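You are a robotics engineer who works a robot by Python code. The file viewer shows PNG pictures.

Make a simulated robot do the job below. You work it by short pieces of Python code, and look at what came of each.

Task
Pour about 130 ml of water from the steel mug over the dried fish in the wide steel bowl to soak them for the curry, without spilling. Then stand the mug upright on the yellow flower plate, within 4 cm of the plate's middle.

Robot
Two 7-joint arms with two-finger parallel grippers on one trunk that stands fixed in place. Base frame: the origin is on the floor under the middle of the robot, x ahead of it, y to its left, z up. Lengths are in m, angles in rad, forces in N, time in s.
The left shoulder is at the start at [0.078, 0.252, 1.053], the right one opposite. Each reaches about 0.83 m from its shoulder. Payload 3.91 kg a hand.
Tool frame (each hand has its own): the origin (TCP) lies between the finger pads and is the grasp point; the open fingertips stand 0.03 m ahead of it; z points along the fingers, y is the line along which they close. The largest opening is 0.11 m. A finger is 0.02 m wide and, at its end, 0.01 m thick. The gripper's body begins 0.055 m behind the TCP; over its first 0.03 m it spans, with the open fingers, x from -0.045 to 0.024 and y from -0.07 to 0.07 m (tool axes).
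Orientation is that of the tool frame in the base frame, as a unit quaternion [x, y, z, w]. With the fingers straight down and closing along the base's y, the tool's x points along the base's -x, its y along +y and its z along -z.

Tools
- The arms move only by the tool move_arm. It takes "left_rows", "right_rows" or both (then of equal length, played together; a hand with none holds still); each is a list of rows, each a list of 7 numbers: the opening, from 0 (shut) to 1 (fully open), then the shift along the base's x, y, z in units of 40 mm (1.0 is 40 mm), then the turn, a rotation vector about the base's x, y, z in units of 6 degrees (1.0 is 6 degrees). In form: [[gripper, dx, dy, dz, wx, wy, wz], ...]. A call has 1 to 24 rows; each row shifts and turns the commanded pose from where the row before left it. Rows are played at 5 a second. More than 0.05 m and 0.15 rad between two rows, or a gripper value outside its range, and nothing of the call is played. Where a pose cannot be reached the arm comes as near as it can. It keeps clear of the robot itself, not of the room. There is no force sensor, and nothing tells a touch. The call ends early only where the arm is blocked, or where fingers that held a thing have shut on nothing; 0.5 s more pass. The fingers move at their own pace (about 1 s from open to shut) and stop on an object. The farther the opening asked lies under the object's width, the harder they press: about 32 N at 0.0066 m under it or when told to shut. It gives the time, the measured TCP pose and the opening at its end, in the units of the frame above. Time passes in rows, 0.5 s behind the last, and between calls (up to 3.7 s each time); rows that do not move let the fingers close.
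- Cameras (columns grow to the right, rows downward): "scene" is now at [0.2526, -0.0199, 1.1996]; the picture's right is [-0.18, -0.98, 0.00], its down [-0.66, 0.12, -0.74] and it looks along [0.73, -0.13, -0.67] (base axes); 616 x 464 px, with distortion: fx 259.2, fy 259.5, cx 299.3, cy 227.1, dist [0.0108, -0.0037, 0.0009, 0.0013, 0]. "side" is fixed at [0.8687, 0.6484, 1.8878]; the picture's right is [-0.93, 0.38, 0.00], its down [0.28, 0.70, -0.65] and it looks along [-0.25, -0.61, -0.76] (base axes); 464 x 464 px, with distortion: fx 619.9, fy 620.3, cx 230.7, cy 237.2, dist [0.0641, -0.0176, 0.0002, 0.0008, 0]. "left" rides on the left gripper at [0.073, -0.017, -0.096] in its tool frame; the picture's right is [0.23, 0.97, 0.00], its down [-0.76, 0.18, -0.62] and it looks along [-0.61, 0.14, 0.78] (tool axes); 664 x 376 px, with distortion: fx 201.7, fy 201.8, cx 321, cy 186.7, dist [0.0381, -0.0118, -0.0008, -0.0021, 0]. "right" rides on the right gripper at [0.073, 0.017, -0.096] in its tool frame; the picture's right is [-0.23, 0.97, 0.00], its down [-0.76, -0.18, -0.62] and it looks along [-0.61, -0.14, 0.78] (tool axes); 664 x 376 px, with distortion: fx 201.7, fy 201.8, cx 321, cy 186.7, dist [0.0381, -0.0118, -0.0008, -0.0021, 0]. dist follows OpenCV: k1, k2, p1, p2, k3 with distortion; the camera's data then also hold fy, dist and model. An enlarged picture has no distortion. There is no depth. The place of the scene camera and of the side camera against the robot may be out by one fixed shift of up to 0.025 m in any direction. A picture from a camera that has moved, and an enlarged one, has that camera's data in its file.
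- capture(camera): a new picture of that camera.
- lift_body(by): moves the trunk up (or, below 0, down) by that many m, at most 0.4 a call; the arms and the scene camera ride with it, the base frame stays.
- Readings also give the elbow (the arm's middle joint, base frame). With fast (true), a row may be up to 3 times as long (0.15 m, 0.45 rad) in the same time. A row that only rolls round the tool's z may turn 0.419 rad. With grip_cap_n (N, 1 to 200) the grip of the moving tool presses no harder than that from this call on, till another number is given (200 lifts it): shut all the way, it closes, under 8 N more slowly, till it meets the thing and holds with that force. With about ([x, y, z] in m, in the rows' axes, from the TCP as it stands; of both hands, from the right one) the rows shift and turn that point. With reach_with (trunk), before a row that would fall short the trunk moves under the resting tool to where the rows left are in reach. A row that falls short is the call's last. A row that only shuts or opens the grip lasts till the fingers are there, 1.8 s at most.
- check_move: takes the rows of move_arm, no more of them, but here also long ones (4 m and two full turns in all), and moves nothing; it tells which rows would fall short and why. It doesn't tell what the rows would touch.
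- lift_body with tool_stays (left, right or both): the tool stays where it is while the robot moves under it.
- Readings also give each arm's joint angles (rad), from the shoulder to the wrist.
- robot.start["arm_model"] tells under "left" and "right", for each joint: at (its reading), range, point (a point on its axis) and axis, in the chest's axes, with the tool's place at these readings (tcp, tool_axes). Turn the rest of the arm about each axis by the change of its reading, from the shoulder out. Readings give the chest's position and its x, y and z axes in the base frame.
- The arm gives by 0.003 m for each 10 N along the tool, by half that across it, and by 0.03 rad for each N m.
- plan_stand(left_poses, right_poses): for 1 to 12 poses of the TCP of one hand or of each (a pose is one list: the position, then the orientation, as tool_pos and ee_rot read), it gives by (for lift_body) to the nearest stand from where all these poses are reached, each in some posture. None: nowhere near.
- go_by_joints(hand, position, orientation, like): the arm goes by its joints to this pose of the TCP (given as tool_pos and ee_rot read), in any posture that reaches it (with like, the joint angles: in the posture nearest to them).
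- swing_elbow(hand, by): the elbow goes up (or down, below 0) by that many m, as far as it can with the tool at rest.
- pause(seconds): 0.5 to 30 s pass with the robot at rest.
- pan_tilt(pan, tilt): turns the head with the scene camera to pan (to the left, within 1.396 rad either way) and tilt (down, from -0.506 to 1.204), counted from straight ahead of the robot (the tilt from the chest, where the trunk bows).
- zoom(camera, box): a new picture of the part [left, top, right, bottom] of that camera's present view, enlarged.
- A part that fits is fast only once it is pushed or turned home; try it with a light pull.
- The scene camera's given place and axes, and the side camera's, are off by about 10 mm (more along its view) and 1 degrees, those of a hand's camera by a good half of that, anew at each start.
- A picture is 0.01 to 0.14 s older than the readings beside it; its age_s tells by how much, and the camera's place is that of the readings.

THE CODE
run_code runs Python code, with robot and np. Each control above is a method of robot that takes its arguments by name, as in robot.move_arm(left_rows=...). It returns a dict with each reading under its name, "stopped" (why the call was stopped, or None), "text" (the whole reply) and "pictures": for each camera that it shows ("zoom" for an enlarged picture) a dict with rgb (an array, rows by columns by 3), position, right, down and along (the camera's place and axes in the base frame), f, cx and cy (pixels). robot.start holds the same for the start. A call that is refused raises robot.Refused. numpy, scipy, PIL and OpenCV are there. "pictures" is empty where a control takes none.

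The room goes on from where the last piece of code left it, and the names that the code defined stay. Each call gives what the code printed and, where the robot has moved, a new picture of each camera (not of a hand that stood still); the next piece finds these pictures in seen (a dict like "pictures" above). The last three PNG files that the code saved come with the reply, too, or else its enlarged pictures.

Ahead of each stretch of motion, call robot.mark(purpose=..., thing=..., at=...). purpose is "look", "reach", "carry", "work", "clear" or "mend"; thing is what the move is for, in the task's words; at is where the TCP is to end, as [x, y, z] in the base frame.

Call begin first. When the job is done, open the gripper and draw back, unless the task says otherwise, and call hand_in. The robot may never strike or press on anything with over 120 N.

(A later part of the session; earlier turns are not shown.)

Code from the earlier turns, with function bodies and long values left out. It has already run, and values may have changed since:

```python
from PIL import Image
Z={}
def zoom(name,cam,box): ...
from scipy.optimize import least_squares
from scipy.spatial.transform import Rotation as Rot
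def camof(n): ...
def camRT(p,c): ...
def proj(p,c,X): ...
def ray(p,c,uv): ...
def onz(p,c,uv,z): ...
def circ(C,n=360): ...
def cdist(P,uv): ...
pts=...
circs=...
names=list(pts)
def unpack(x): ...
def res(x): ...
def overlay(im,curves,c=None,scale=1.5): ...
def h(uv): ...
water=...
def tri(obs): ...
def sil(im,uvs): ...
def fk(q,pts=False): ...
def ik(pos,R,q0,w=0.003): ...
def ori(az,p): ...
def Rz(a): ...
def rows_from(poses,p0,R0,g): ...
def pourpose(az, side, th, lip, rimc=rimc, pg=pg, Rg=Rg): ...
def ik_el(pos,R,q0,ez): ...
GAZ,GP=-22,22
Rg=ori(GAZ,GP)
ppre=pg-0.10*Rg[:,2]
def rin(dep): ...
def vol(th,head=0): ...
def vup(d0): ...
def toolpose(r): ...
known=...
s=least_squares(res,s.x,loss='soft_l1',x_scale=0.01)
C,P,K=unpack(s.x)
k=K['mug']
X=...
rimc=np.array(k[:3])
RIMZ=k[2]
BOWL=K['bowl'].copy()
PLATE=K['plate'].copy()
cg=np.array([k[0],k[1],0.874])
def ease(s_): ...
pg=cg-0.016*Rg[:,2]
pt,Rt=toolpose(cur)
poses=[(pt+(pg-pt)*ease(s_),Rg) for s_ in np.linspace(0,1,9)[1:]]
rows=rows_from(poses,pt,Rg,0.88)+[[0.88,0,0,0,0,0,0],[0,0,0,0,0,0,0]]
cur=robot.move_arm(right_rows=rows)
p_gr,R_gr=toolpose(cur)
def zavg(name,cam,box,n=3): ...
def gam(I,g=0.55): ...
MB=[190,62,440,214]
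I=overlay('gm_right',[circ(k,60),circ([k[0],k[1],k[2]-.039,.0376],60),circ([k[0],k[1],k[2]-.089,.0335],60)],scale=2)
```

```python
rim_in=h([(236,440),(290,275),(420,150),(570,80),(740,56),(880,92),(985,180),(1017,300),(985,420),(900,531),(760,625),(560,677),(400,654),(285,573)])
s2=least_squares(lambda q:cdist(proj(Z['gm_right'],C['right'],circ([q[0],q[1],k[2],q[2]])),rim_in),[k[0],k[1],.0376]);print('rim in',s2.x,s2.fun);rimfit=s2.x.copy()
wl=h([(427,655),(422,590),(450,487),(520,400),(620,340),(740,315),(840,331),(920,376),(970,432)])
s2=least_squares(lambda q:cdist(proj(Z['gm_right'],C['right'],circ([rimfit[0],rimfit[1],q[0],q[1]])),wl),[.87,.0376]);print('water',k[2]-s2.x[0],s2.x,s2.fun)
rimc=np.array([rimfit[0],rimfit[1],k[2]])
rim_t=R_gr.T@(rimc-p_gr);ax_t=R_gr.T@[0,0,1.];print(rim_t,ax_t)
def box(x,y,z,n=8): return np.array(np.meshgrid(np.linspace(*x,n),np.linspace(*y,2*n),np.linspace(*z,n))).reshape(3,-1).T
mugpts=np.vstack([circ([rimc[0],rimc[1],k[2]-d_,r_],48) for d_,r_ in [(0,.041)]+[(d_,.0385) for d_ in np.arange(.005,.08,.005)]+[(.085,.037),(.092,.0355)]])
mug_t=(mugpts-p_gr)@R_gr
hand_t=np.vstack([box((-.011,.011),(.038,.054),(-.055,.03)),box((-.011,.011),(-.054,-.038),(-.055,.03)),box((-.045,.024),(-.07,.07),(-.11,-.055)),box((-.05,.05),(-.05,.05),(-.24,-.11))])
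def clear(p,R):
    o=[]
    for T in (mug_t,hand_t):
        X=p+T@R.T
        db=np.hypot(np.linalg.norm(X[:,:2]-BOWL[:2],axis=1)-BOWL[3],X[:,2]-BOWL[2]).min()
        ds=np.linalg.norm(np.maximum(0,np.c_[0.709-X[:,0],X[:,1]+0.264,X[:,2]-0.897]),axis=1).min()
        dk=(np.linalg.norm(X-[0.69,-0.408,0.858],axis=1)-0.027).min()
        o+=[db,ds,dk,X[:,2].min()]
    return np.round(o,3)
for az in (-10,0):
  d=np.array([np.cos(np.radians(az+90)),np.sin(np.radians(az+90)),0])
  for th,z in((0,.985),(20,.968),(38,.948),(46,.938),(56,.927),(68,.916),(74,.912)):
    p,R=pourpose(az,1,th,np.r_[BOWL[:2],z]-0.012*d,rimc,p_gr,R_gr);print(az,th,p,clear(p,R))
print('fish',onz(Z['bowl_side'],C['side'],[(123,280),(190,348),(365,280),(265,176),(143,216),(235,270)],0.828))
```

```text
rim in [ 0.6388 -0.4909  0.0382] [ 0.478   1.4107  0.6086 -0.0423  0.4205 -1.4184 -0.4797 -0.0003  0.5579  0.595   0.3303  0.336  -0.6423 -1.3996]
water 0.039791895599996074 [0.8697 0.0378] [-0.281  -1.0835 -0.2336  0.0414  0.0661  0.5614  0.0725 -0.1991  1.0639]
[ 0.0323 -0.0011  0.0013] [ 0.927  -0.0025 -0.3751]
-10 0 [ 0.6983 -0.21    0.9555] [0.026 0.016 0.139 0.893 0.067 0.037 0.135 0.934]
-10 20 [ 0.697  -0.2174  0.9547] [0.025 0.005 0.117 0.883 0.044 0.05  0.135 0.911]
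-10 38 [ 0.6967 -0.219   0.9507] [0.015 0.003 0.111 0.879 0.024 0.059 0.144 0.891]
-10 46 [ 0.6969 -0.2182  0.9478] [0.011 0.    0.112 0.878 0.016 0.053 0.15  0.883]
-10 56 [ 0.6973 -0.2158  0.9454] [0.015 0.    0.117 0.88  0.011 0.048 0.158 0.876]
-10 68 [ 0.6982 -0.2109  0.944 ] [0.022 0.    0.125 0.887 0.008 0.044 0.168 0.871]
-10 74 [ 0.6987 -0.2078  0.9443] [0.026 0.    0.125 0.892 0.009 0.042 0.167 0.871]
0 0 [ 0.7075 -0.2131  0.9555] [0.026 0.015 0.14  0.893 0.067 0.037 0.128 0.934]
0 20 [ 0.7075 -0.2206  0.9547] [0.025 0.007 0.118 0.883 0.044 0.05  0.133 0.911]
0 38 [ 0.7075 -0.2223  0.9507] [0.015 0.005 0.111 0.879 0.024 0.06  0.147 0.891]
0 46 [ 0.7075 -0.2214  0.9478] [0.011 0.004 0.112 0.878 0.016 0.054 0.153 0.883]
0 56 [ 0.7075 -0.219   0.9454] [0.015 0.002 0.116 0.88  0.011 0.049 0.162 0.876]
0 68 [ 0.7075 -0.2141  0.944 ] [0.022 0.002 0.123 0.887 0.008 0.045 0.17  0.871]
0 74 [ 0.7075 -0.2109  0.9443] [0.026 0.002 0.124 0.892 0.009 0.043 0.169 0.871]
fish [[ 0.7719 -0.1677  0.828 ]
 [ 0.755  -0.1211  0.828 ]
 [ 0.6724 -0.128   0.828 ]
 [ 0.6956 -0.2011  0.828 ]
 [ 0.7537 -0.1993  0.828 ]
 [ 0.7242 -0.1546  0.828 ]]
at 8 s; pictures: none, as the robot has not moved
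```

```python
for side,az,off in ((1,-22,(-0.008,-0.004)),(-1,0,(0,0.012)),(-1,10,(-0.002,0.012))):
  q=np.array(cur['right_joint angles']);print(side,az)
  for th,z in((0,.985),(20,.970),(38,.951),(46,.942),(56,.932),(68,.923),(74,.919)):
    p,R=pourpose(az,side,th,np.r_[BOWL[:2]+off,z],rimc,p_gr,R_gr);q,e=ik_el(p,R,q,0.95);print(th,p,clear(p,R),np.round(q,2),fk(q,True)[2][5])
```

```text
1 -22
0 [ 0.6847 -0.197   0.9555] [0.026 0.027 0.148 0.893 0.067 0.044 0.143 0.934] [ 1.76  0.5  -1.14  1.73  0.08 -1.61 -1.86] [ 0.5212 -0.1315  1.0268]
20 [ 0.6819 -0.204   0.9567] [0.027 0.011 0.128 0.885 0.046 0.058 0.144 0.913] [ 1.77  0.45 -1.15  1.69  0.02 -1.73 -2.18] [ 0.5275 -0.1159  1.0239]
38 [ 0.6813 -0.2056  0.9537] [0.019 0.009 0.121 0.882 0.027 0.067 0.154 0.894] [ 1.78  0.41 -1.2   1.63 -0.07 -1.8  -2.44] [ 0.5342 -0.0993  1.0102]
46 [ 0.6816 -0.2048  0.9518] [0.016 0.007 0.121 0.882 0.021 0.062 0.16  0.887] [ 1.78  0.39 -1.23  1.6  -0.11 -1.83 -2.55] [ 0.5373 -0.0916  1.0017]
56 [ 0.6825 -0.2025  0.9504] [0.018 0.007 0.123 0.885 0.017 0.057 0.169 0.881] [ 1.79  0.36 -1.26  1.56 -0.16 -1.85 -2.69] [ 0.5412 -0.082   0.9908]
68 [ 0.6843 -0.198   0.951 ] [0.028 0.012 0.128 0.894 0.016 0.053 0.176 0.878] [ 1.8   0.33 -1.3   1.51 -0.23 -1.87 -2.87] [ 0.5457 -0.0709  0.9782]
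74 [ 0.6855 -0.195   0.9513] [0.033 0.015 0.13  0.899 0.016 0.052 0.175 0.878] [ 1.8   0.32 -1.32  1.49 -0.26 -1.87 -2.95] [ 0.5478 -0.0656  0.9716]
-1 0
0 [ 0.7075 -0.1071  0.9555] [0.026 0.12  0.243 0.893 0.067 0.109 0.221 0.934] [ 1.77  0.42 -1.14  1.66  0.19 -1.28 -2.02] [ 0.5313 -0.1076  1.0268]
20 [ 0.7075 -0.0994  0.956 ] [0.026 0.137 0.259 0.885 0.045 0.119 0.228 0.912] [ 1.77  0.47 -1.15  1.68  0.24 -1.13 -1.71] [ 0.5313 -0.1242  1.0227]
38 [ 0.7075 -0.0974  0.9523] [0.018 0.129 0.252 0.882 0.025 0.106 0.218 0.892] [ 1.76  0.52 -1.18  1.69  0.23 -0.97 -1.38] [ 0.5313 -0.1416  1.0082]
46 [ 0.7075 -0.0981  0.9502] [0.015 0.125 0.249 0.882 0.018 0.102 0.214 0.885] [ 1.76  0.54 -1.2   1.7   0.21 -0.89 -1.21] [ 0.5313 -0.1496  0.9994]
56 [ 0.7075 -0.1003  0.9486] [0.02  0.122 0.246 0.885 0.013 0.101 0.211 0.879] [ 1.75  0.57 -1.23  1.7   0.15 -0.8  -0.99] [ 0.5313 -0.1595  0.988 ]
68 [ 0.7075 -0.1047  0.949 ] [0.029 0.12  0.243 0.894 0.013 0.103 0.2   0.876] [ 1.75  0.61 -1.26  1.7   0.04 -0.71 -0.7 ] [ 0.5313 -0.1709  0.9751]
74 [ 0.7075 -0.1077  0.9492] [0.033 0.119 0.242 0.899 0.012 0.105 0.196 0.876] [ 1.75  0.62 -1.28  1.7  -0.03 -0.67 -0.53] [ 0.5313 -0.1762  0.9683]
-1 10
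0 [ 0.6988 -0.11    0.9555] [0.026 0.12  0.242 0.893 0.067 0.105 0.208 0.934] [ 1.76  0.51 -1.13  1.73  0.31 -1.12 -2.13] [ 0.5254 -0.1411  1.0268]
20 [ 0.6975 -0.1025  0.956 ] [0.026 0.137 0.257 0.885 0.045 0.109 0.218 0.912] [ 1.75  0.55 -1.12  1.73  0.38 -0.96 -1.84] [ 0.5283 -0.1575  1.0228]
38 [ 0.6971 -0.1005  0.9523] [0.018 0.128 0.25  0.882 0.025 0.097 0.205 0.892] [ 1.74  0.6  -1.15  1.72  0.4  -0.79 -1.55] [ 0.5313 -0.1746  1.0082]
46 [ 0.6972 -0.1012  0.9502] [0.015 0.125 0.247 0.882 0.018 0.093 0.199 0.885] [ 1.74  0.62 -1.17  1.72  0.38 -0.7  -1.39] [ 0.5327 -0.1825  0.9994]
56 [ 0.6976 -0.1033  0.9486] [0.02  0.121 0.244 0.885 0.013 0.091 0.193 0.879] [ 1.73  0.64 -1.2   1.71  0.33 -0.6  -1.18] [ 0.5344 -0.1923  0.988 ]
68 [ 0.6984 -0.1077  0.949 ] [0.029 0.119 0.241 0.894 0.013 0.093 0.18  0.876] [ 1.73  0.67 -1.23  1.7   0.22 -0.49 -0.88] [ 0.5363 -0.2034  0.9752]
74 [ 0.6989 -0.1106  0.9492] [0.033 0.118 0.24  0.899 0.012 0.091 0.175 0.876] [ 1.73  0.68 -1.25  1.69  0.13 -0.44 -0.7 ] [ 0.5372 -0.2087  0.9684]
at 8 s; pictures: none, as the robot has not moved
```

```python
PAZ=10;pd=np.array([np.cos(np.radians(PAZ-90)),np.sin(np.radians(PAZ-90)),0]);pax=np.cross([0,0,1],pd)
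def E(t,a,b): return ease(np.clip((t-a)/(b-a),0,1))
LIPXY=BOWL[:2]+[-0.001,0.013]
def lipz(th): return np.interp(th,[0,20,38,46,56,68,74],[.987,.971,.951,.942,.933,.924,.920])
def PP(th): return pourpose(PAZ,-1,th,np.r_[LIPXY,lipz(th)],rimc,p_gr,R_gr)
pe,Re=PP(25)
poses=[]
for t in np.linspace(0,1,25)[1:]:
    p=p_gr+np.array([(pe[0]-p_gr[0])*E(t,.5,1)-0.004*E(t,0.05,.3)*(1-E(t,.5,1)),(pe[1]-p_gr[1])*E(t,.17,1),0.085*E(t,0,.32)+(pe[2]-p_gr[2]-0.085)*E(t,.75,1)])
    R=Rot.from_rotvec(pax*np.radians(25)*E(t,.62,1)).as_matrix()@Rz((PAZ-GAZ)*E(t,.25,.95))@R_gr
    poses.append((p,R))
cl=np.array([clear(*x) for x in poses]);print(cl.min(0))
rows=rows_from(poses,p_gr,R_gr,0);print(np.linalg.norm(np.array(rows)[:,1:4],axis=1).max()*.04)
ck=robot.check_move(right_rows=rows)['text'];print(ck)
if 'every row' in ck and cl.min()>0.012:
    robot.mark(purpose='carry',thing='steel mug',at=pe.tolist())
    cur=robot.move_arm(right_rows=rows);cmd=(pe,Re);print(cur['text']);print(pe,Rot.from_matrix(Re).as_quat())
    zavg('t25_right','right',MB,1)
    Image.fromarray(gam(np.vstack([Z['gm_right']['rgb'],Z['t25_right']['rgb']]))).save('a.png')
```

```text
[0.024 0.026 0.022 0.821 0.04  0.033 0.017 0.862]
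0.029683317470984343
every row is in reach
time: 13.0
left_tool_pos: [0.5093, 0.023, 1.1117]
left_ee_rot: [0.0, 1.0, 0.001, 0.002]
left_grip_width: 0.11
left_joint angles: [2.456, 0.148, -1.236, 1.29, 1.784, -2.011, 1.241]
left_elbow: [0.395, 0.2723, 1.1621]
right_tool_pos: [0.6967, -0.0995, 0.956]
right_ee_rot: [0.817, -0.051, 0.529, -0.225]
right_grip_width: 0.0749
right_joint angles: [1.529, 0.433, -0.813, 1.737, 0.349, -1.018, -2.04]
right_elbow: [0.3436, -0.3727, 0.8914]
right joints allow a turn about the tool's z of: [2.443, -2.618]
trunk travel left (down, up): [-0.315, 0.199]
chest position: [0.061, -0.0002, 1.0636]
chest axes: [[0.8405, 0.0, -0.5419], [0.0, 1.0, 0.0], [0.5419, 0.0, 0.8405]]
head pan, tilt: [-0.178, 0.738]
[ 0.6983 -0.1004  0.9556] [ 0.8166 -0.0498  0.5279 -0.228 ]
at 13 s; pictures: scene, right, side, a.png
```

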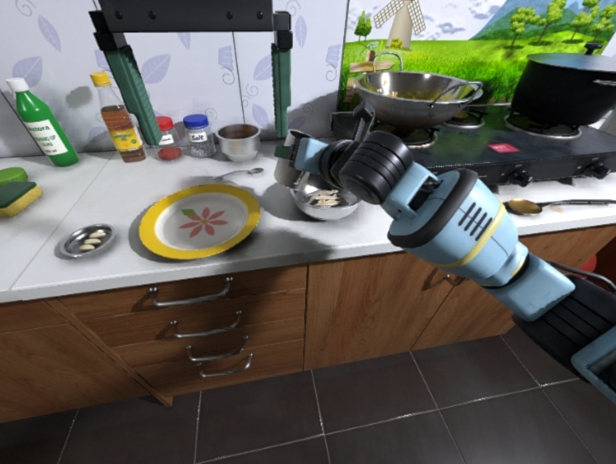

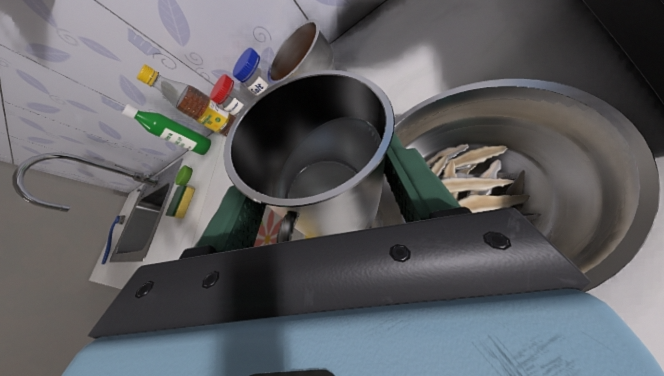

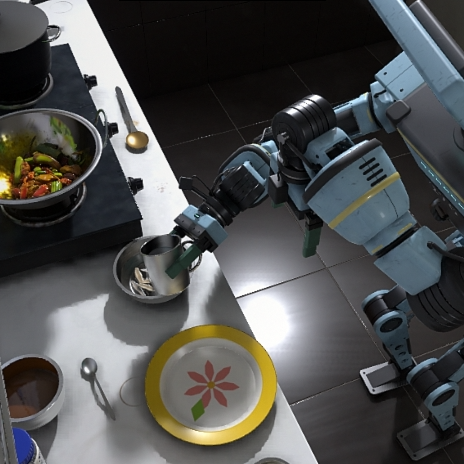

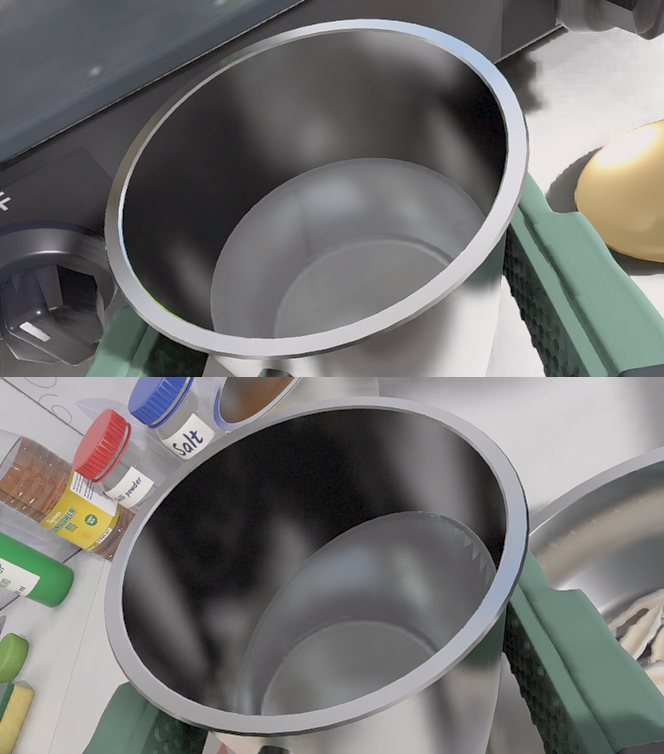

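```python
Hin=0.0895;RL=0.0379
def rin(dep): return np.interp(dep,[0,0.04,0.06,0.08,Hin],[RL,0.0375,0.0370,0.0360,0.0340])
def vol(th,head=0):
    dep=np.linspace(0,Hin,900);r=rin(dep);t=np.radians(th)
    a=RL-(dep*np.cos(t)+head)/np.sin(t);c=np.clip(a/r,-1,1)
    return (r*r*(np.arccos(c)-c*np.sqrt(1-c*c))).mean()*Hin*1e6
V0=vup(0.0394);print(V0,[(th,round(V0-vol(th),1)) for th in (44,46,48,60,62,64,66,67,68,70)])
def mugframe(r):
    p,R=toolpose(r);c=p+R@rim_t;a=R@ax_t;th=np.degrees(np.arccos(a[2]))
    u=-(np.array([0,0,1.])-a*a[2]);u/=np.linalg.norm(u);return c,a,u,np.cross(a,u),th
def waterline(r,head,n=90):
    c,a,u,v,th=mugframe(r);zl=(c+RL*u)[2]+head;out=[]
    for ph in np.linspace(0,2*np.pi,n):
        e=np.cos(ph)*u+np.sin(ph)*v;dep=0.04
        for _ in range(6): dep=(c[2]+rin(dep)*e[2]-zl)/a[2]
        X=c+rin(dep)*e-dep*a
        if dep>Hin:
            w=a-u*a[2]/u[2];X=X+(dep-Hin)*w
        out.append(X)
    return np.array(out)
from scipy.optimize import brentq
c_,a_,u_,v_,th_=mugframe(cur);hd_=brentq(lambda x:vol(th_,x)-V0,-.05,.02);print(th_,hd_,c_+.041*u_)
zavg('w_right','right',[180,20,664,294],1)
Image.fromarray(gam(overlay('w_right',[circ(BOWL,90),waterline(cur,hd_),np.array([[*(c_+.041*u_)[:2],z] for z in np.arange(.83,.96,.005)])],scale=2),.7)).save('a.png')
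```

```text
210.1018505703908 [(44, np.float64(-13.6)), (46, np.float64(-2.3)), (48, np.float64(9.8)), (60, np.float64(90.2)), (62, np.float64(102.7)), (64, np.float64(114.7)), (66, np.float64(126.1)), (67, np.float64(131.6)), (68, np.float64(136.9)), (70, np.float64(147.2))]
24.775636331386533 -0.019944347683931968 [ 0.718  -0.1451  0.966 ]
at 13 s; pictures: a.png
```

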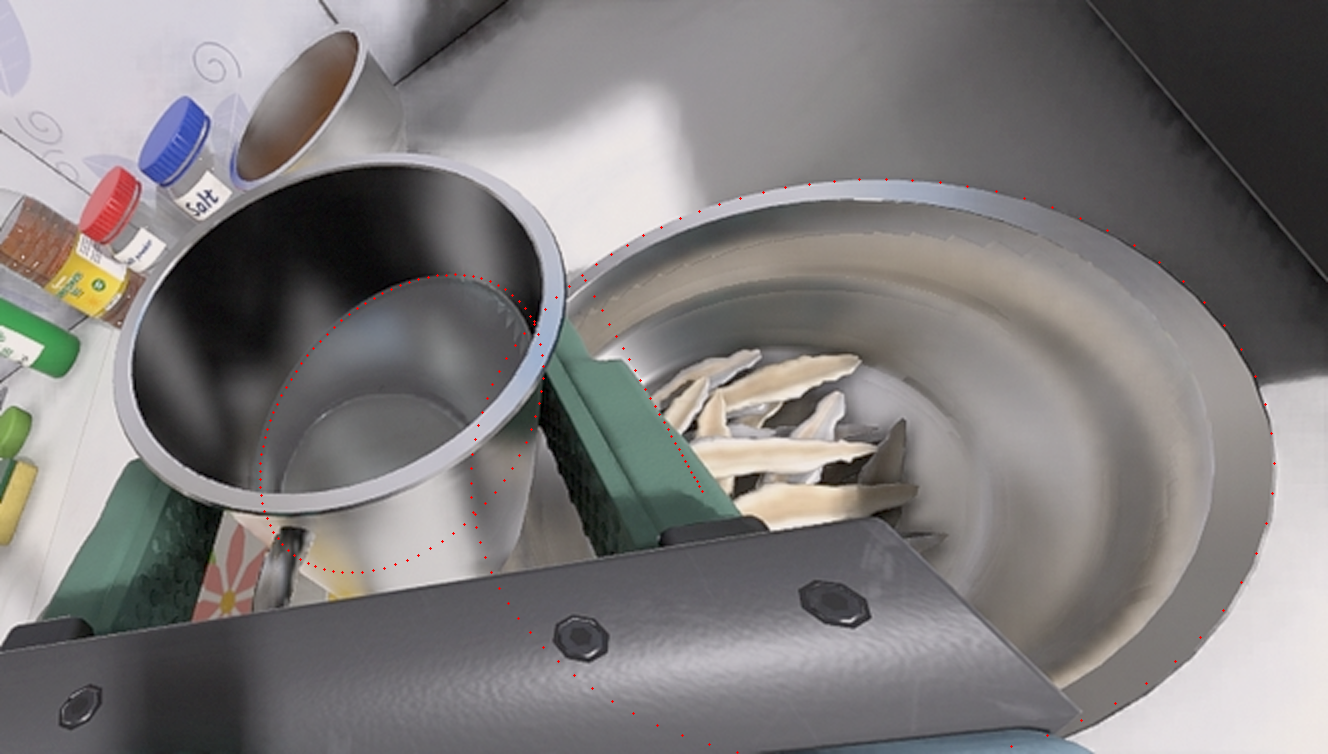

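```python
steps=np.array([1.2,2.6,3.6,4,3.7,3,2.1,1.5]+[1.15]*14+[0.8,0.4]);ths=25+np.cumsum(steps);print(ths[-1])
poses=[PP(t) for t in ths];print(np.array([clear(*x) for x in poses]).min(0))
rows=rows_from(poses,*cmd,0)
ck=robot.check_move(right_rows=rows)['text'];print(ck)
if 'every row' in ck:
    robot.mark(purpose='work',thing='water from the steel mug over the dried fish in the wide steel bowl',at=poses[-1][0].tolist())
    cur=robot.move_arm(right_rows=rows);cmd=poses[-1];TH=ths[-1];print(cur['text']);print(mugframe(cur))
    zavg('p_right','right',[180,20,664,294],1)
    zavg('pm_right','right',MB,1)
    Image.fromarray(gam(overlay('p_right',[],scale=2),.7)).save('a.png')
    Image.fromarray(gam(overlay('pm_right',[waterline(cur,0)],scale=2))).save('b.png')
```

```text
63.99999999999998
[0.015 0.121 0.244 0.882 0.013 0.092 0.185 0.878]
every row is in reach
time: 18.0
left_tool_pos: [0.5092, 0.023, 1.1118]
left_ee_rot: [0.0, 1.0, 0.001, 0.002]
left_grip_width: 0.11
left_joint angles: [2.456, 0.148, -1.236, 1.288, 1.784, -2.011, 1.241]
left_elbow: [0.395, 0.2723, 1.1621]
right_tool_pos: [0.697, -0.1044, 0.9511]
right_ee_rot: [0.726, -0.233, 0.436, -0.477]
right_grip_width: 0.0749
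right_joint angles: [1.326, 0.372, -0.571, 1.714, 0.504, -0.737, -1.77]
right_elbow: [0.3094, -0.359, 0.8396]
right joints allow a turn about the tool's z of: [2.094, -3.665]
trunk travel left (down, up): [-0.315, 0.199]
chest position: [0.061, -0.0002, 1.0633]
chest axes: [[0.8403, 0.0, -0.5421], [0.0, 1.0, 0.0], [0.5421, 0.0, 0.8403]]
head pan, tilt: [-0.176, 0.738]
(array([ 0.7145, -0.1277,  0.9652]), array([ 0.152 , -0.8826,  0.4449]), array([ 0.0755, -0.4385, -0.8956]), array([0.9855, 0.1698, 0.    ]), np.float64(63.58040197728094))
at 19 s; pictures: scene, right, side, a.png, b.png
```

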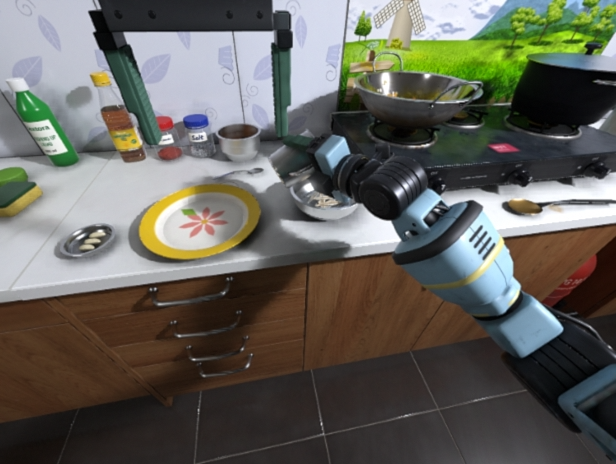

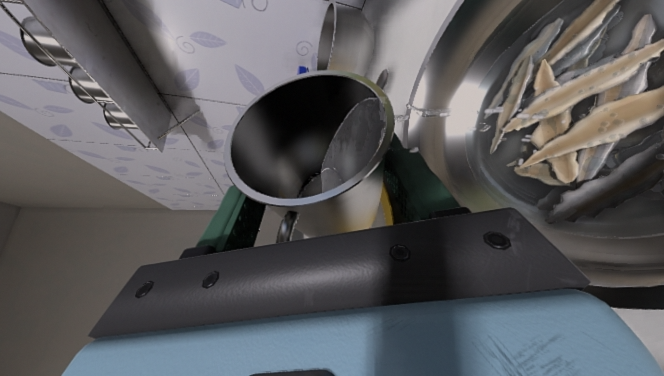

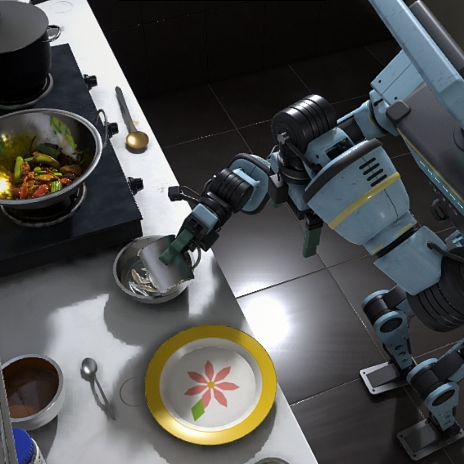

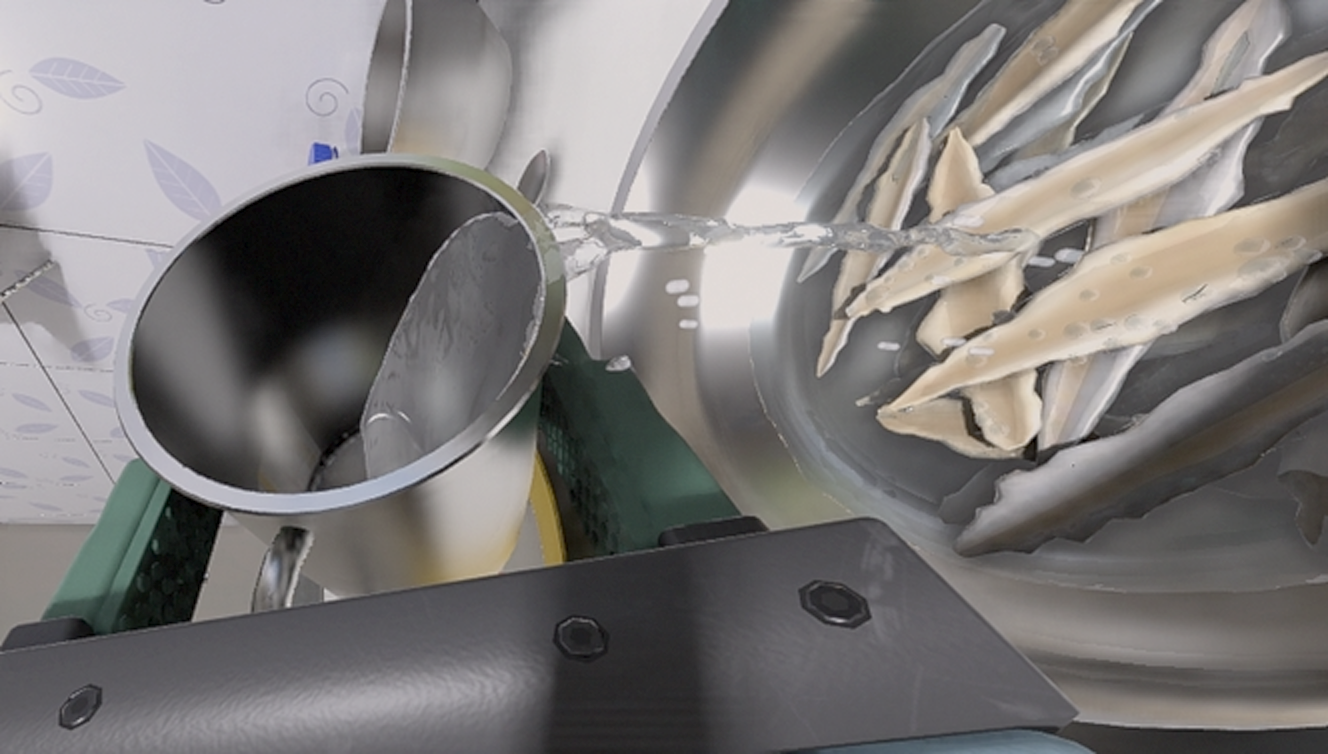

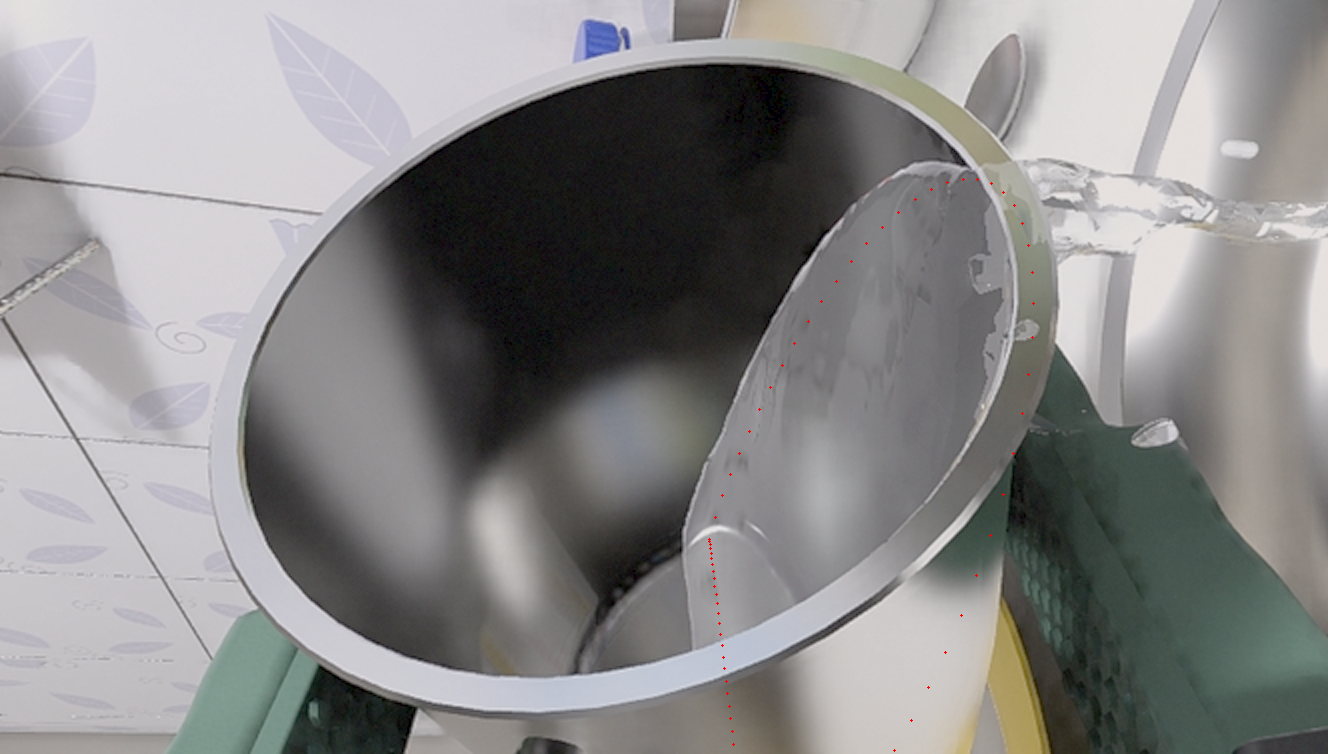

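```python
def fithead(im,r,uv):
    s2=least_squares(lambda q:cdist(proj(Z[im],C['right'],waterline(r,q[0],240)),uv),[0.002],x_scale=.001,diff_step=1e-3);th=mugframe(r)[4]
    print('head',s2.x,np.round(s2.fun,1),'poured',V0-vol(th,s2.x[0]))
fithead('pm_right',cur,h([(880,182),(820,243),(770,330),(730,410),(700,480),(690,620)]))
zavg('pm2_right','right',MB,1)
Image.fromarray(gam(overlay('pm2_right',[waterline(cur,0)],scale=2))).save('b.png')
```

```text
head [0.0036] [-5.2  0.8  0.7  2.1  3.7  3.2] poured 89.61628877613907
at 24 s; pictures: b.png
```

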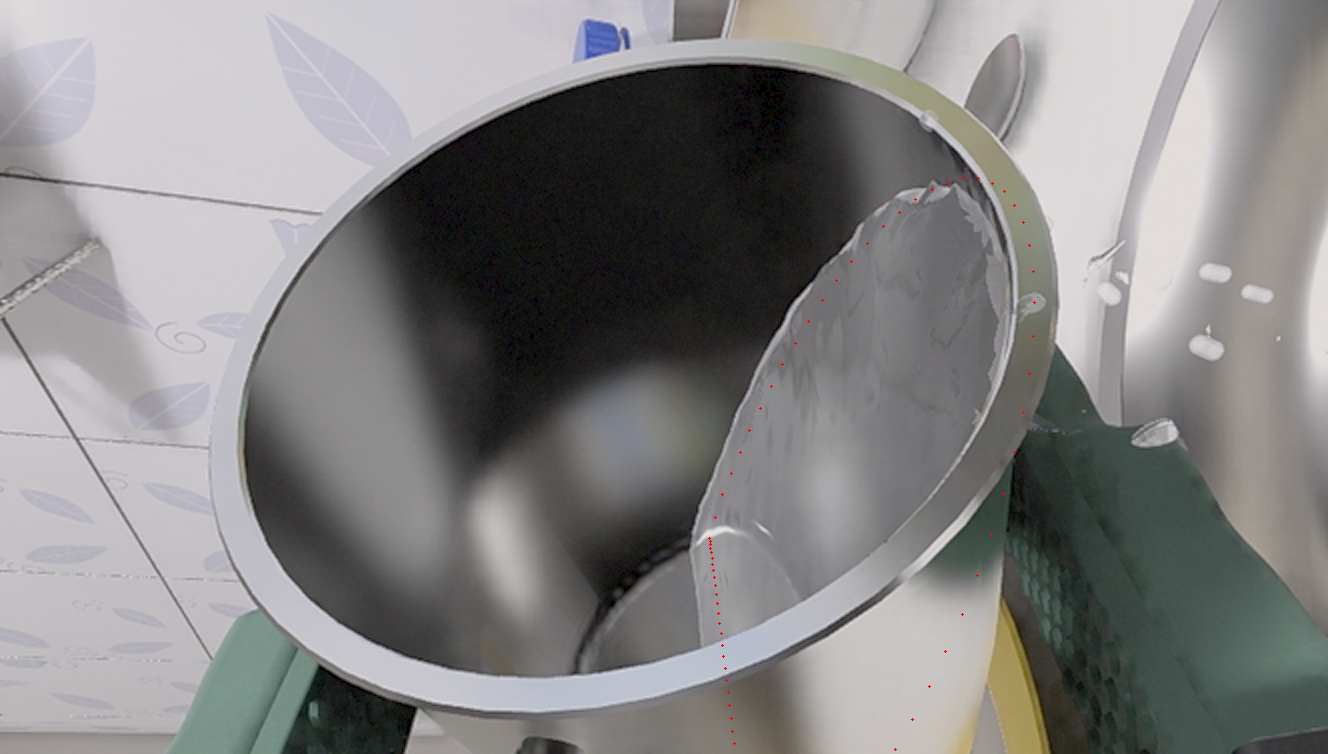

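```python
fithead('pm2_right',cur,h([(880,208),(830,262),(785,322),(745,397),(720,462),(698,520),(700,620)]))
for th in (67,68,68.5,69,70):print(th,[round(V0-vol(th,x),1) for x in (0,.001,.002,.003)])
zavg('b_right','right',[420,0,664,260],1)
zavg('b_side','side',[95,205,215,325],1)
zavg('b_scene','scene',[260,130,400,235],1)
```

```text
head [0.0021] [-4.7 -1.6  1.7  2.6  1.5  2.8  3.1] poured 99.32913953628356
67 [np.float64(131.6), np.float64(125.9), np.float64(120.0), np.float64(114.0)]
68 [np.float64(136.9), np.float64(131.4), np.float64(125.6), np.float64(119.7)]
68.5 [np.float64(139.6), np.float64(134.0), np.float64(128.3), np.float64(122.5)]
69 [np.float64(142.2), np.float64(136.7), np.float64(131.1), np.float64(125.3)]
70 [np.float64(147.2), np.float64(141.9), np.float64(136.4), np.float64(130.7)]
at 29 s; pictures: 058_zoom.png, 059_zoom.png, 060_zoom.png
```

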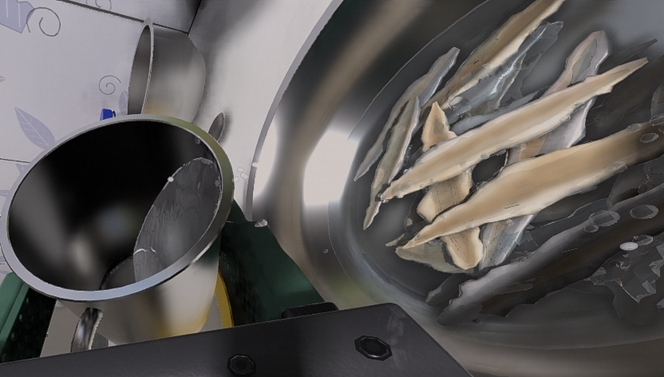

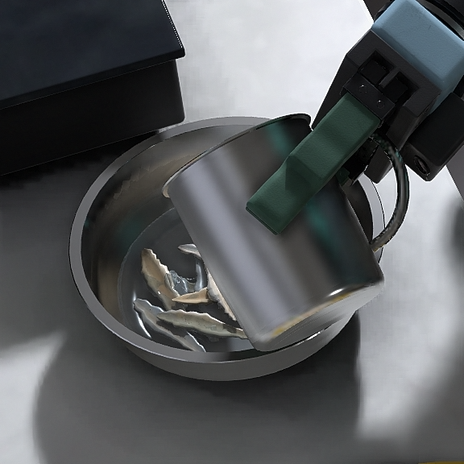

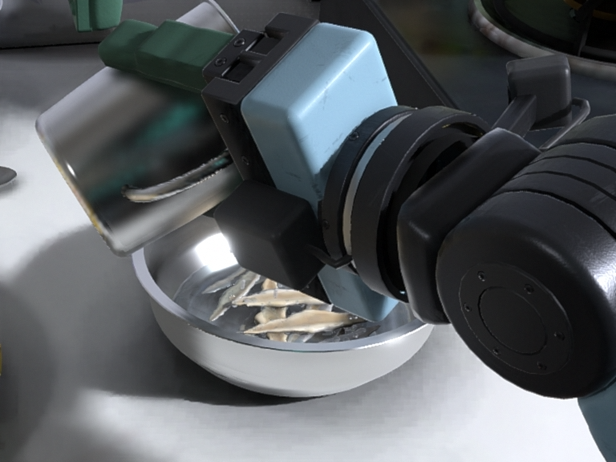

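```python
ths=list(TH+np.cumsum([0.7,1.15,1.15,1.1,0.8,0.3]));ths+=[ths[-1]]*7
poses=[PP(t) for t in ths];rows1=rows_from(poses,*cmd,0)
ths2=[ths[-1]*(1-ease(s_)) for s_ in np.linspace(0,1,16)[1:]]
poses2=[PP(t) for t in ths2];rows2=rows_from(poses2,*poses[-1],0)
robot.mark(purpose='work',thing='water from the steel mug over the dried fish in the wide steel bowl',at=poses2[-1][0].tolist())
r1=robot.move_arm(right_rows=rows1)
cur=robot.move_arm(right_rows=rows2);cmd=poses2[-1]
print(r1['time'],r1['stopped'],mugframe(r1)[4]);print(cur['text'])
if r1['pictures']: Image.fromarray(r1['pictures']['right']['rgb']).save('a.png')
zavg('u_right','right',MB,1)
Image.fromarray(gam(overlay('u_right',[],scale=2))).save('b.png')
```

```text
31.8 None 68.76017069341913
time: 35.5
left_tool_pos: [0.5092, 0.023, 1.1118]
left_ee_rot: [0.0, 1.0, 0.001, 0.002]
left_grip_width: 0.11
left_joint angles: [2.454, 0.148, -1.236, 1.29, 1.784, -2.011, 1.241]
left_elbow: [0.395, 0.2723, 1.1621]
right_tool_pos: [0.6975, -0.1079, 0.9578]
right_ee_rot: [0.826, 0.069, 0.557, -0.049]
right_grip_width: 0.0742
right_joint angles: [1.653, 0.459, -0.977, 1.735, 0.265, -1.162, -2.244]
right_elbow: [0.3573, -0.3753, 0.922]
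right joints allow a turn about the tool's z of: [2.793, -2.094]
trunk travel left (down, up): [-0.315, 0.199]
chest position: [0.0609, -0.0002, 1.0638]
chest axes: [[0.8406, 0.0, -0.5416], [0.0, 1.0, 0.0], [0.5416, 0.0, 0.8406]]
head pan, tilt: [-0.176, 0.738]
at 36 s; pictures: scene, right, side, b.png
```

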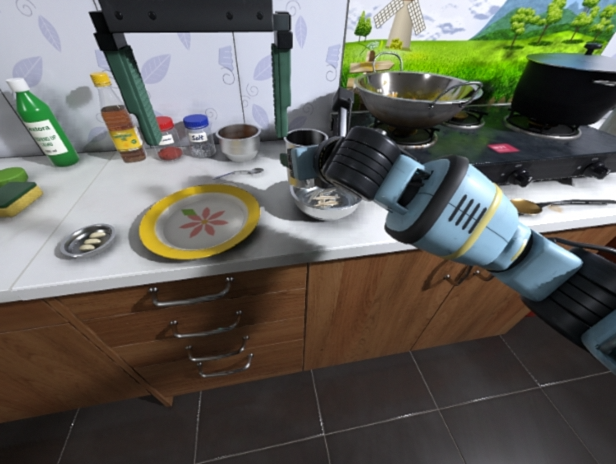

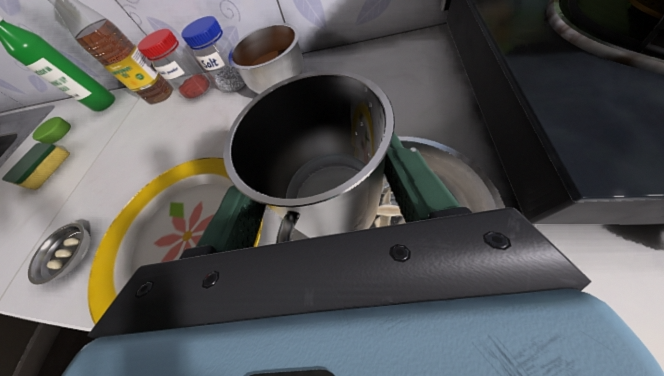

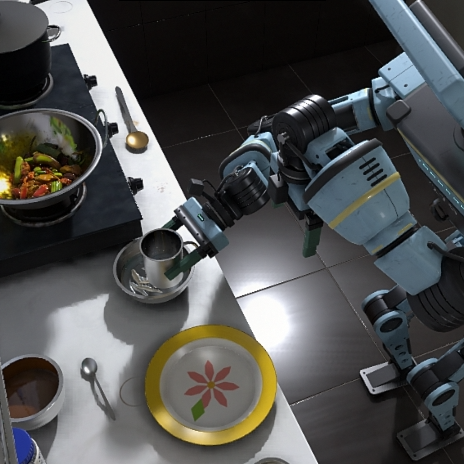

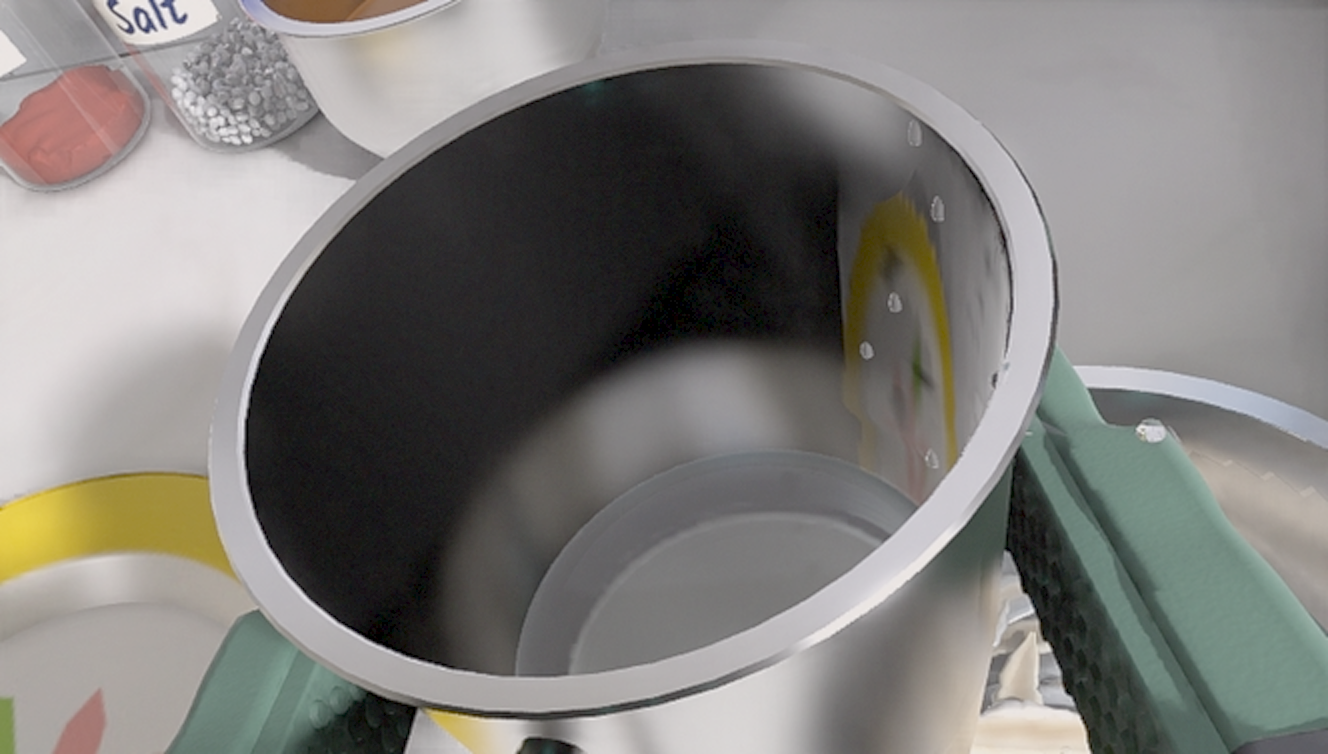

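```python
wl2=h([(516,668),(528,610),(570,538),(640,482),(710,456),(780,450),(860,468),(915,500)])
# the mug has not moved in the hand: use the geometry of the grasp picture
for uv in (wl,wl2):
    a_=least_squares(lambda q:cdist(proj(Z['gm_right'],C['right'],circ([rimfit[0],rimfit[1],k[2]-q[0],q[1]])),uv),[.05,.037])
    b_=least_squares(lambda q:cdist(proj(Z['gm_right'],C['right'],circ([rimfit[0],rimfit[1],k[2]-q[0],rin(q[0])])),uv),[.05])
    print(a_.x,np.round(a_.fun,1),vup(a_.x[0]),b_.x,vup(b_.x[0]))
zavg('u2_right','right',MB,1)
Image.fromarray(gam(overlay('u2_right',[],scale=2))).save('a.png')
zavg('u_side','side',[105,215,205,315],1)
c_=mugframe(cur)[0]
Image.fromarray(gam(overlay('u_side',[circ([*c_,.041],40),circ([c_[0],c_[1],c_[2]-b_.x[0],.0366],40)],scale=2))).save('b.png')
zavg('pl_right','right',[60,140,380,330],1)
Image.fromarray(overlay('pl_right',[circ(PLATE,120),np.array([P[n] for n in names[:8]])],scale=2)).save('c.png')
```

```text
[0.0398 0.0378] [-0.3 -1.1 -0.2  0.   0.1  0.6  0.1 -0.2  1.1] 208.37039918966286 [0.0394] 210.13589096155505
[0.0705 0.0366] [-1.6 -1.2 -0.3  0.   0.1  0.4  0.8  1.8] 75.84019330223852 [0.0703] 76.48524720284487
at 36 s; pictures: a.png, b.png, c.png
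```

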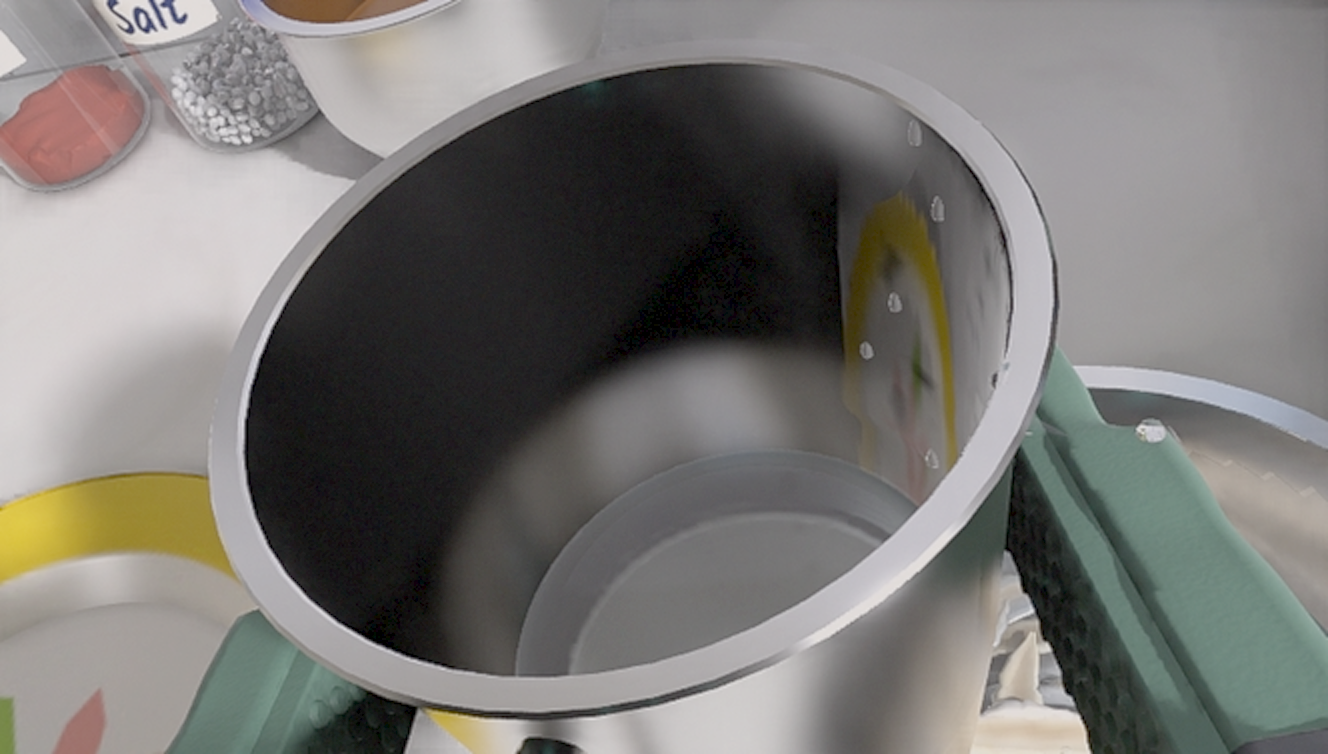

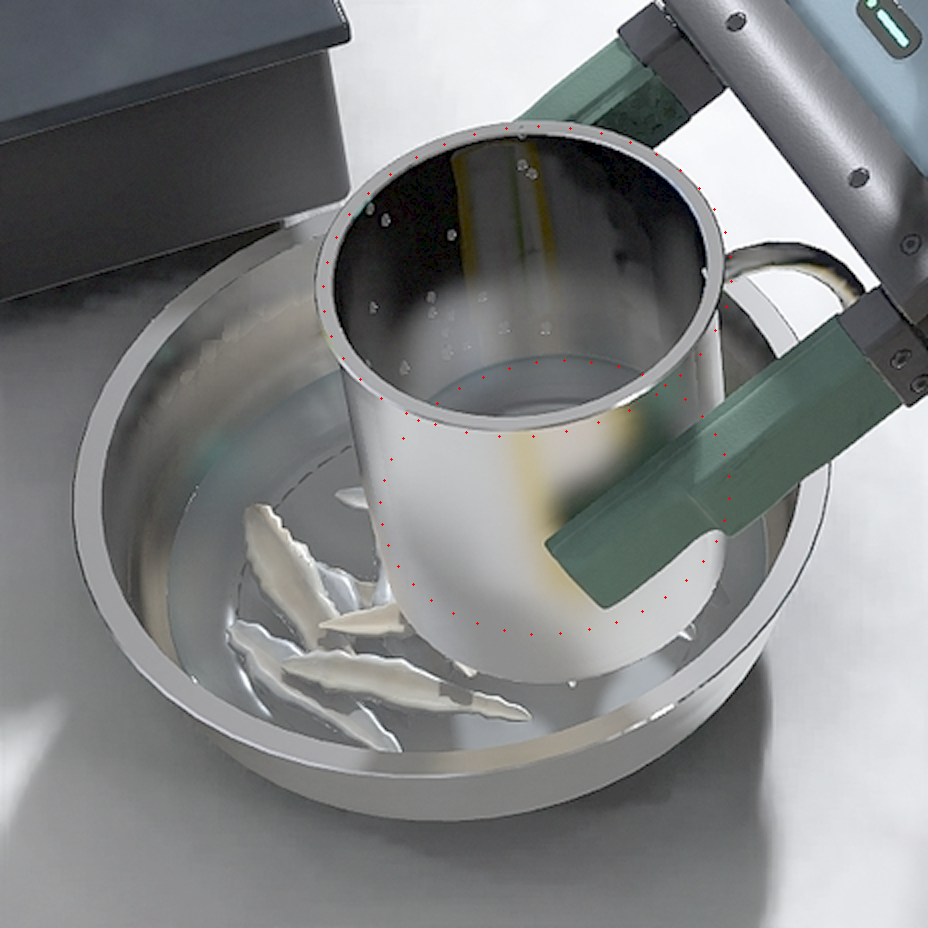

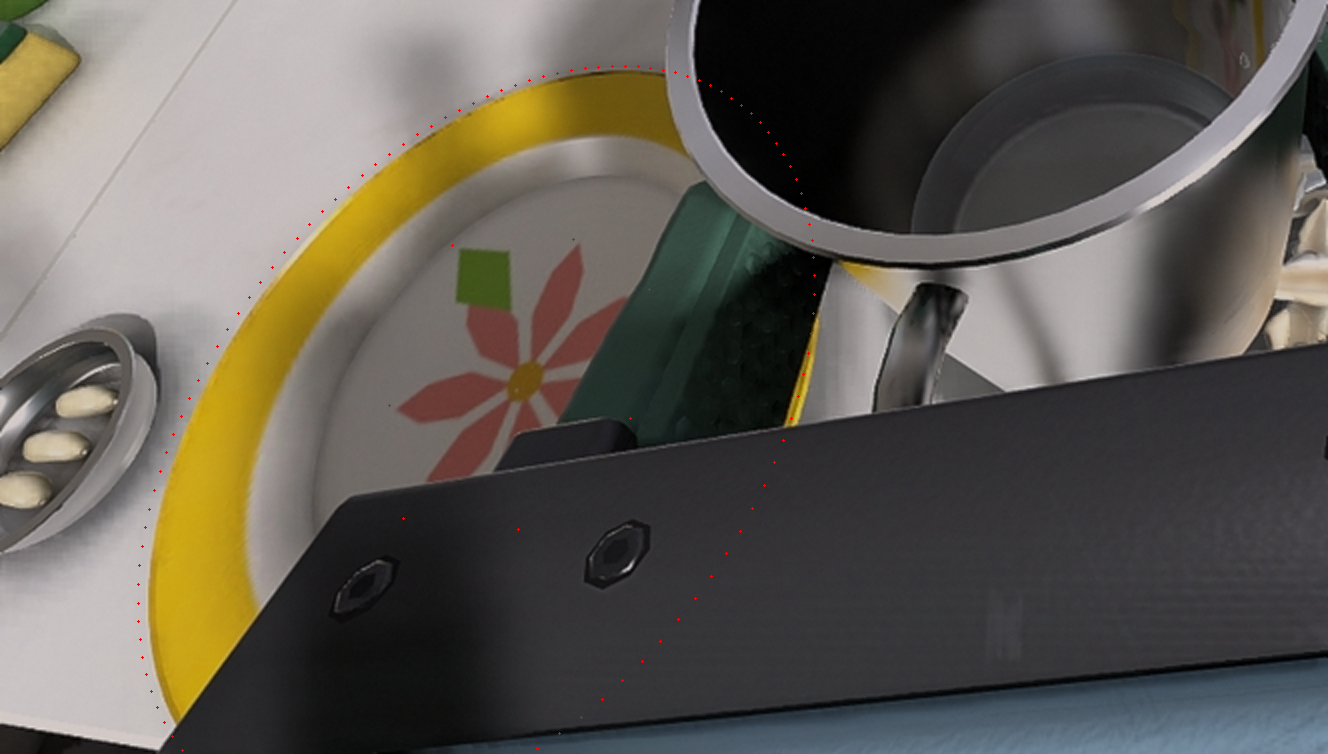

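```python
for n,uv in {'fc':(525,381),'leaf':(459,249),'P1':(580,243),'P6':(397,409)}.items(): pts[n]['pl_right']=tuple(h(uv))
s=least_squares(res,s.x,loss='soft_l1',x_scale=0.01);C2,P2,K2=unpack(s.x)
print(K2,P2['A'],P2['B'],np.mean([P2[n][2] for n in names[:8]]),P2['fc'])
dz=np.mean([P2[n][2] for n in names[:8]])-(P2['A'][2]+P2['B'][2])/2;print(dz)
FAZ=30;Y=Rz(FAZ-GAZ);Rp=Y@R_gr
pp=np.r_[P2['fc'][:2],rimc[2]+dz]+Y@(p_gr-rimc);print(pp)
pm,Rm=toolpose(cur);print('offset',pm-cmd[0],np.degrees(Rot.from_matrix(Rm@cmd[1].T).as_rotvec()))
poses=[]
for t in np.linspace(0,1,21)[1:]:
    p=pm+(pp-pm)*np.array([E(t,0,.75),E(t,0,.75),0])
    p[2]=pm[2]+(pp[2]+0.010-pm[2])*E(t,.22,.85)-0.010*E(t,.65,1)
    poses.append((p,Rz((FAZ-PAZ)*E(t,0,.65))@cmd[1]))
q=np.array(cur['right_joint angles'])
for p,R in poses:
    X=p+mug_t@R.T;rr=np.linalg.norm(X[:,:2]-PLATE[:2],axis=1);cz=(X[:,2]-np.interp(rr,[0,.078,.095,.123,.124],[.8215,.8215,.835,.840,.817])).min()
    print(p,clear(p,R)[[0,4,7]],round(cz,4),'wrist',p-0.19*R[:,2])
rows=rows_from(poses,pm,cmd[1],0);print(robot.check_move(right_rows=rows)['text'])
```

```text
{'mug': array([ 0.6377, -0.4913,  0.9102,  0.0408]), 'bowl': array([ 0.7197, -0.1598,  0.8671,  0.0832]), 'plate': array([0.6976, 0.1132, 0.8382, 0.1205])} [ 0.623  -0.4199  0.8184] [ 0.6268 -0.4111  0.8183] 0.8206316576661872 [0.6977 0.1134 0.8204]
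0.002310716305429339
[0.6867 0.1058 0.8823]
offset [-0.0023  0.0011  0.0003] [ 0.0936 -0.0234 -0.4209]
[ 0.6974 -0.1052  0.9578] [0.028 0.069 0.936] 0.0783 wrist [ 0.5242 -0.1373  1.0291]
[ 0.697  -0.0975  0.9578] [0.028 0.069 0.936] 0.0783 wrist [ 0.5244 -0.1325  1.0291]
[ 0.6964 -0.0857  0.9578] [0.028 0.069 0.936] 0.0783 wrist [ 0.5247 -0.125   1.0291]
[ 0.6956 -0.0704  0.9578] [0.028 0.069 0.936] 0.0783 wrist [ 0.5252 -0.1151  1.0291]
[ 0.6947 -0.0525  0.9574] [0.027 0.069 0.936] 0.0778 wrist [ 0.5261 -0.1034  1.0286]
[ 0.6937 -0.0327  0.9549] [0.029 0.066 0.933] 0.0527 wrist [ 0.5272 -0.0901  1.0262]
[ 0.6926 -0.0117  0.9506] [0.041 0.062 0.929] 0.0486 wrist [ 0.5286 -0.0758  1.0219]
[0.6915 0.0096 0.9448] [0.059 0.059 0.923] 0.0424 wrist [ 0.5301 -0.0608  1.0161]
[0.6905 0.0306 0.938 ] [0.078 0.059 0.916] 0.0373 wrist [ 0.5317 -0.0457  1.0093]
[0.6895 0.0504 0.9305] [0.097 0.063 0.909] 0.0348 wrist [ 0.5332 -0.0309  1.0018]
[0.6886 0.0683 0.9227] [0.114 0.071 0.901] 0.0387 wrist [ 0.5344 -0.0168  0.994 ]
[0.6878 0.0836 0.9151] [0.129 0.08  0.893] 0.031 wrist [ 0.535  -0.0041  0.9863]
[0.6872 0.0954 0.9079] [0.141 0.088 0.886] 0.0239 wrist [0.535  0.0069 0.9792]
[0.6868 0.1031 0.9011] [0.149 0.093 0.88 ] 0.0171 wrist [0.5346 0.0145 0.9724]
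[0.6867 0.1058 0.8948] [0.152 0.095 0.873] 0.0107 wrist [0.5344 0.0173 0.966 ]
[0.6867 0.1058 0.8895] [0.152 0.094 0.868] 0.0055 wrist [0.5344 0.0173 0.9608]
[0.6867 0.1058 0.8862] [0.152 0.094 0.865] 0.0022 wrist [0.5344 0.0173 0.9575]
[0.6867 0.1058 0.8843] [0.152 0.093 0.863] 0.0003 wrist [0.5344 0.0173 0.9556]
[0.6867 0.1058 0.8829] [0.152 0.093 0.861] -0.0012 wrist [0.5344 0.0173 0.9541]
[0.6867 0.1058 0.8823] [0.152 0.093 0.861] -0.0017 wrist [0.5344 0.0173 0.9536]
every row is in reach
at 36 s; pictures: scene, side
```

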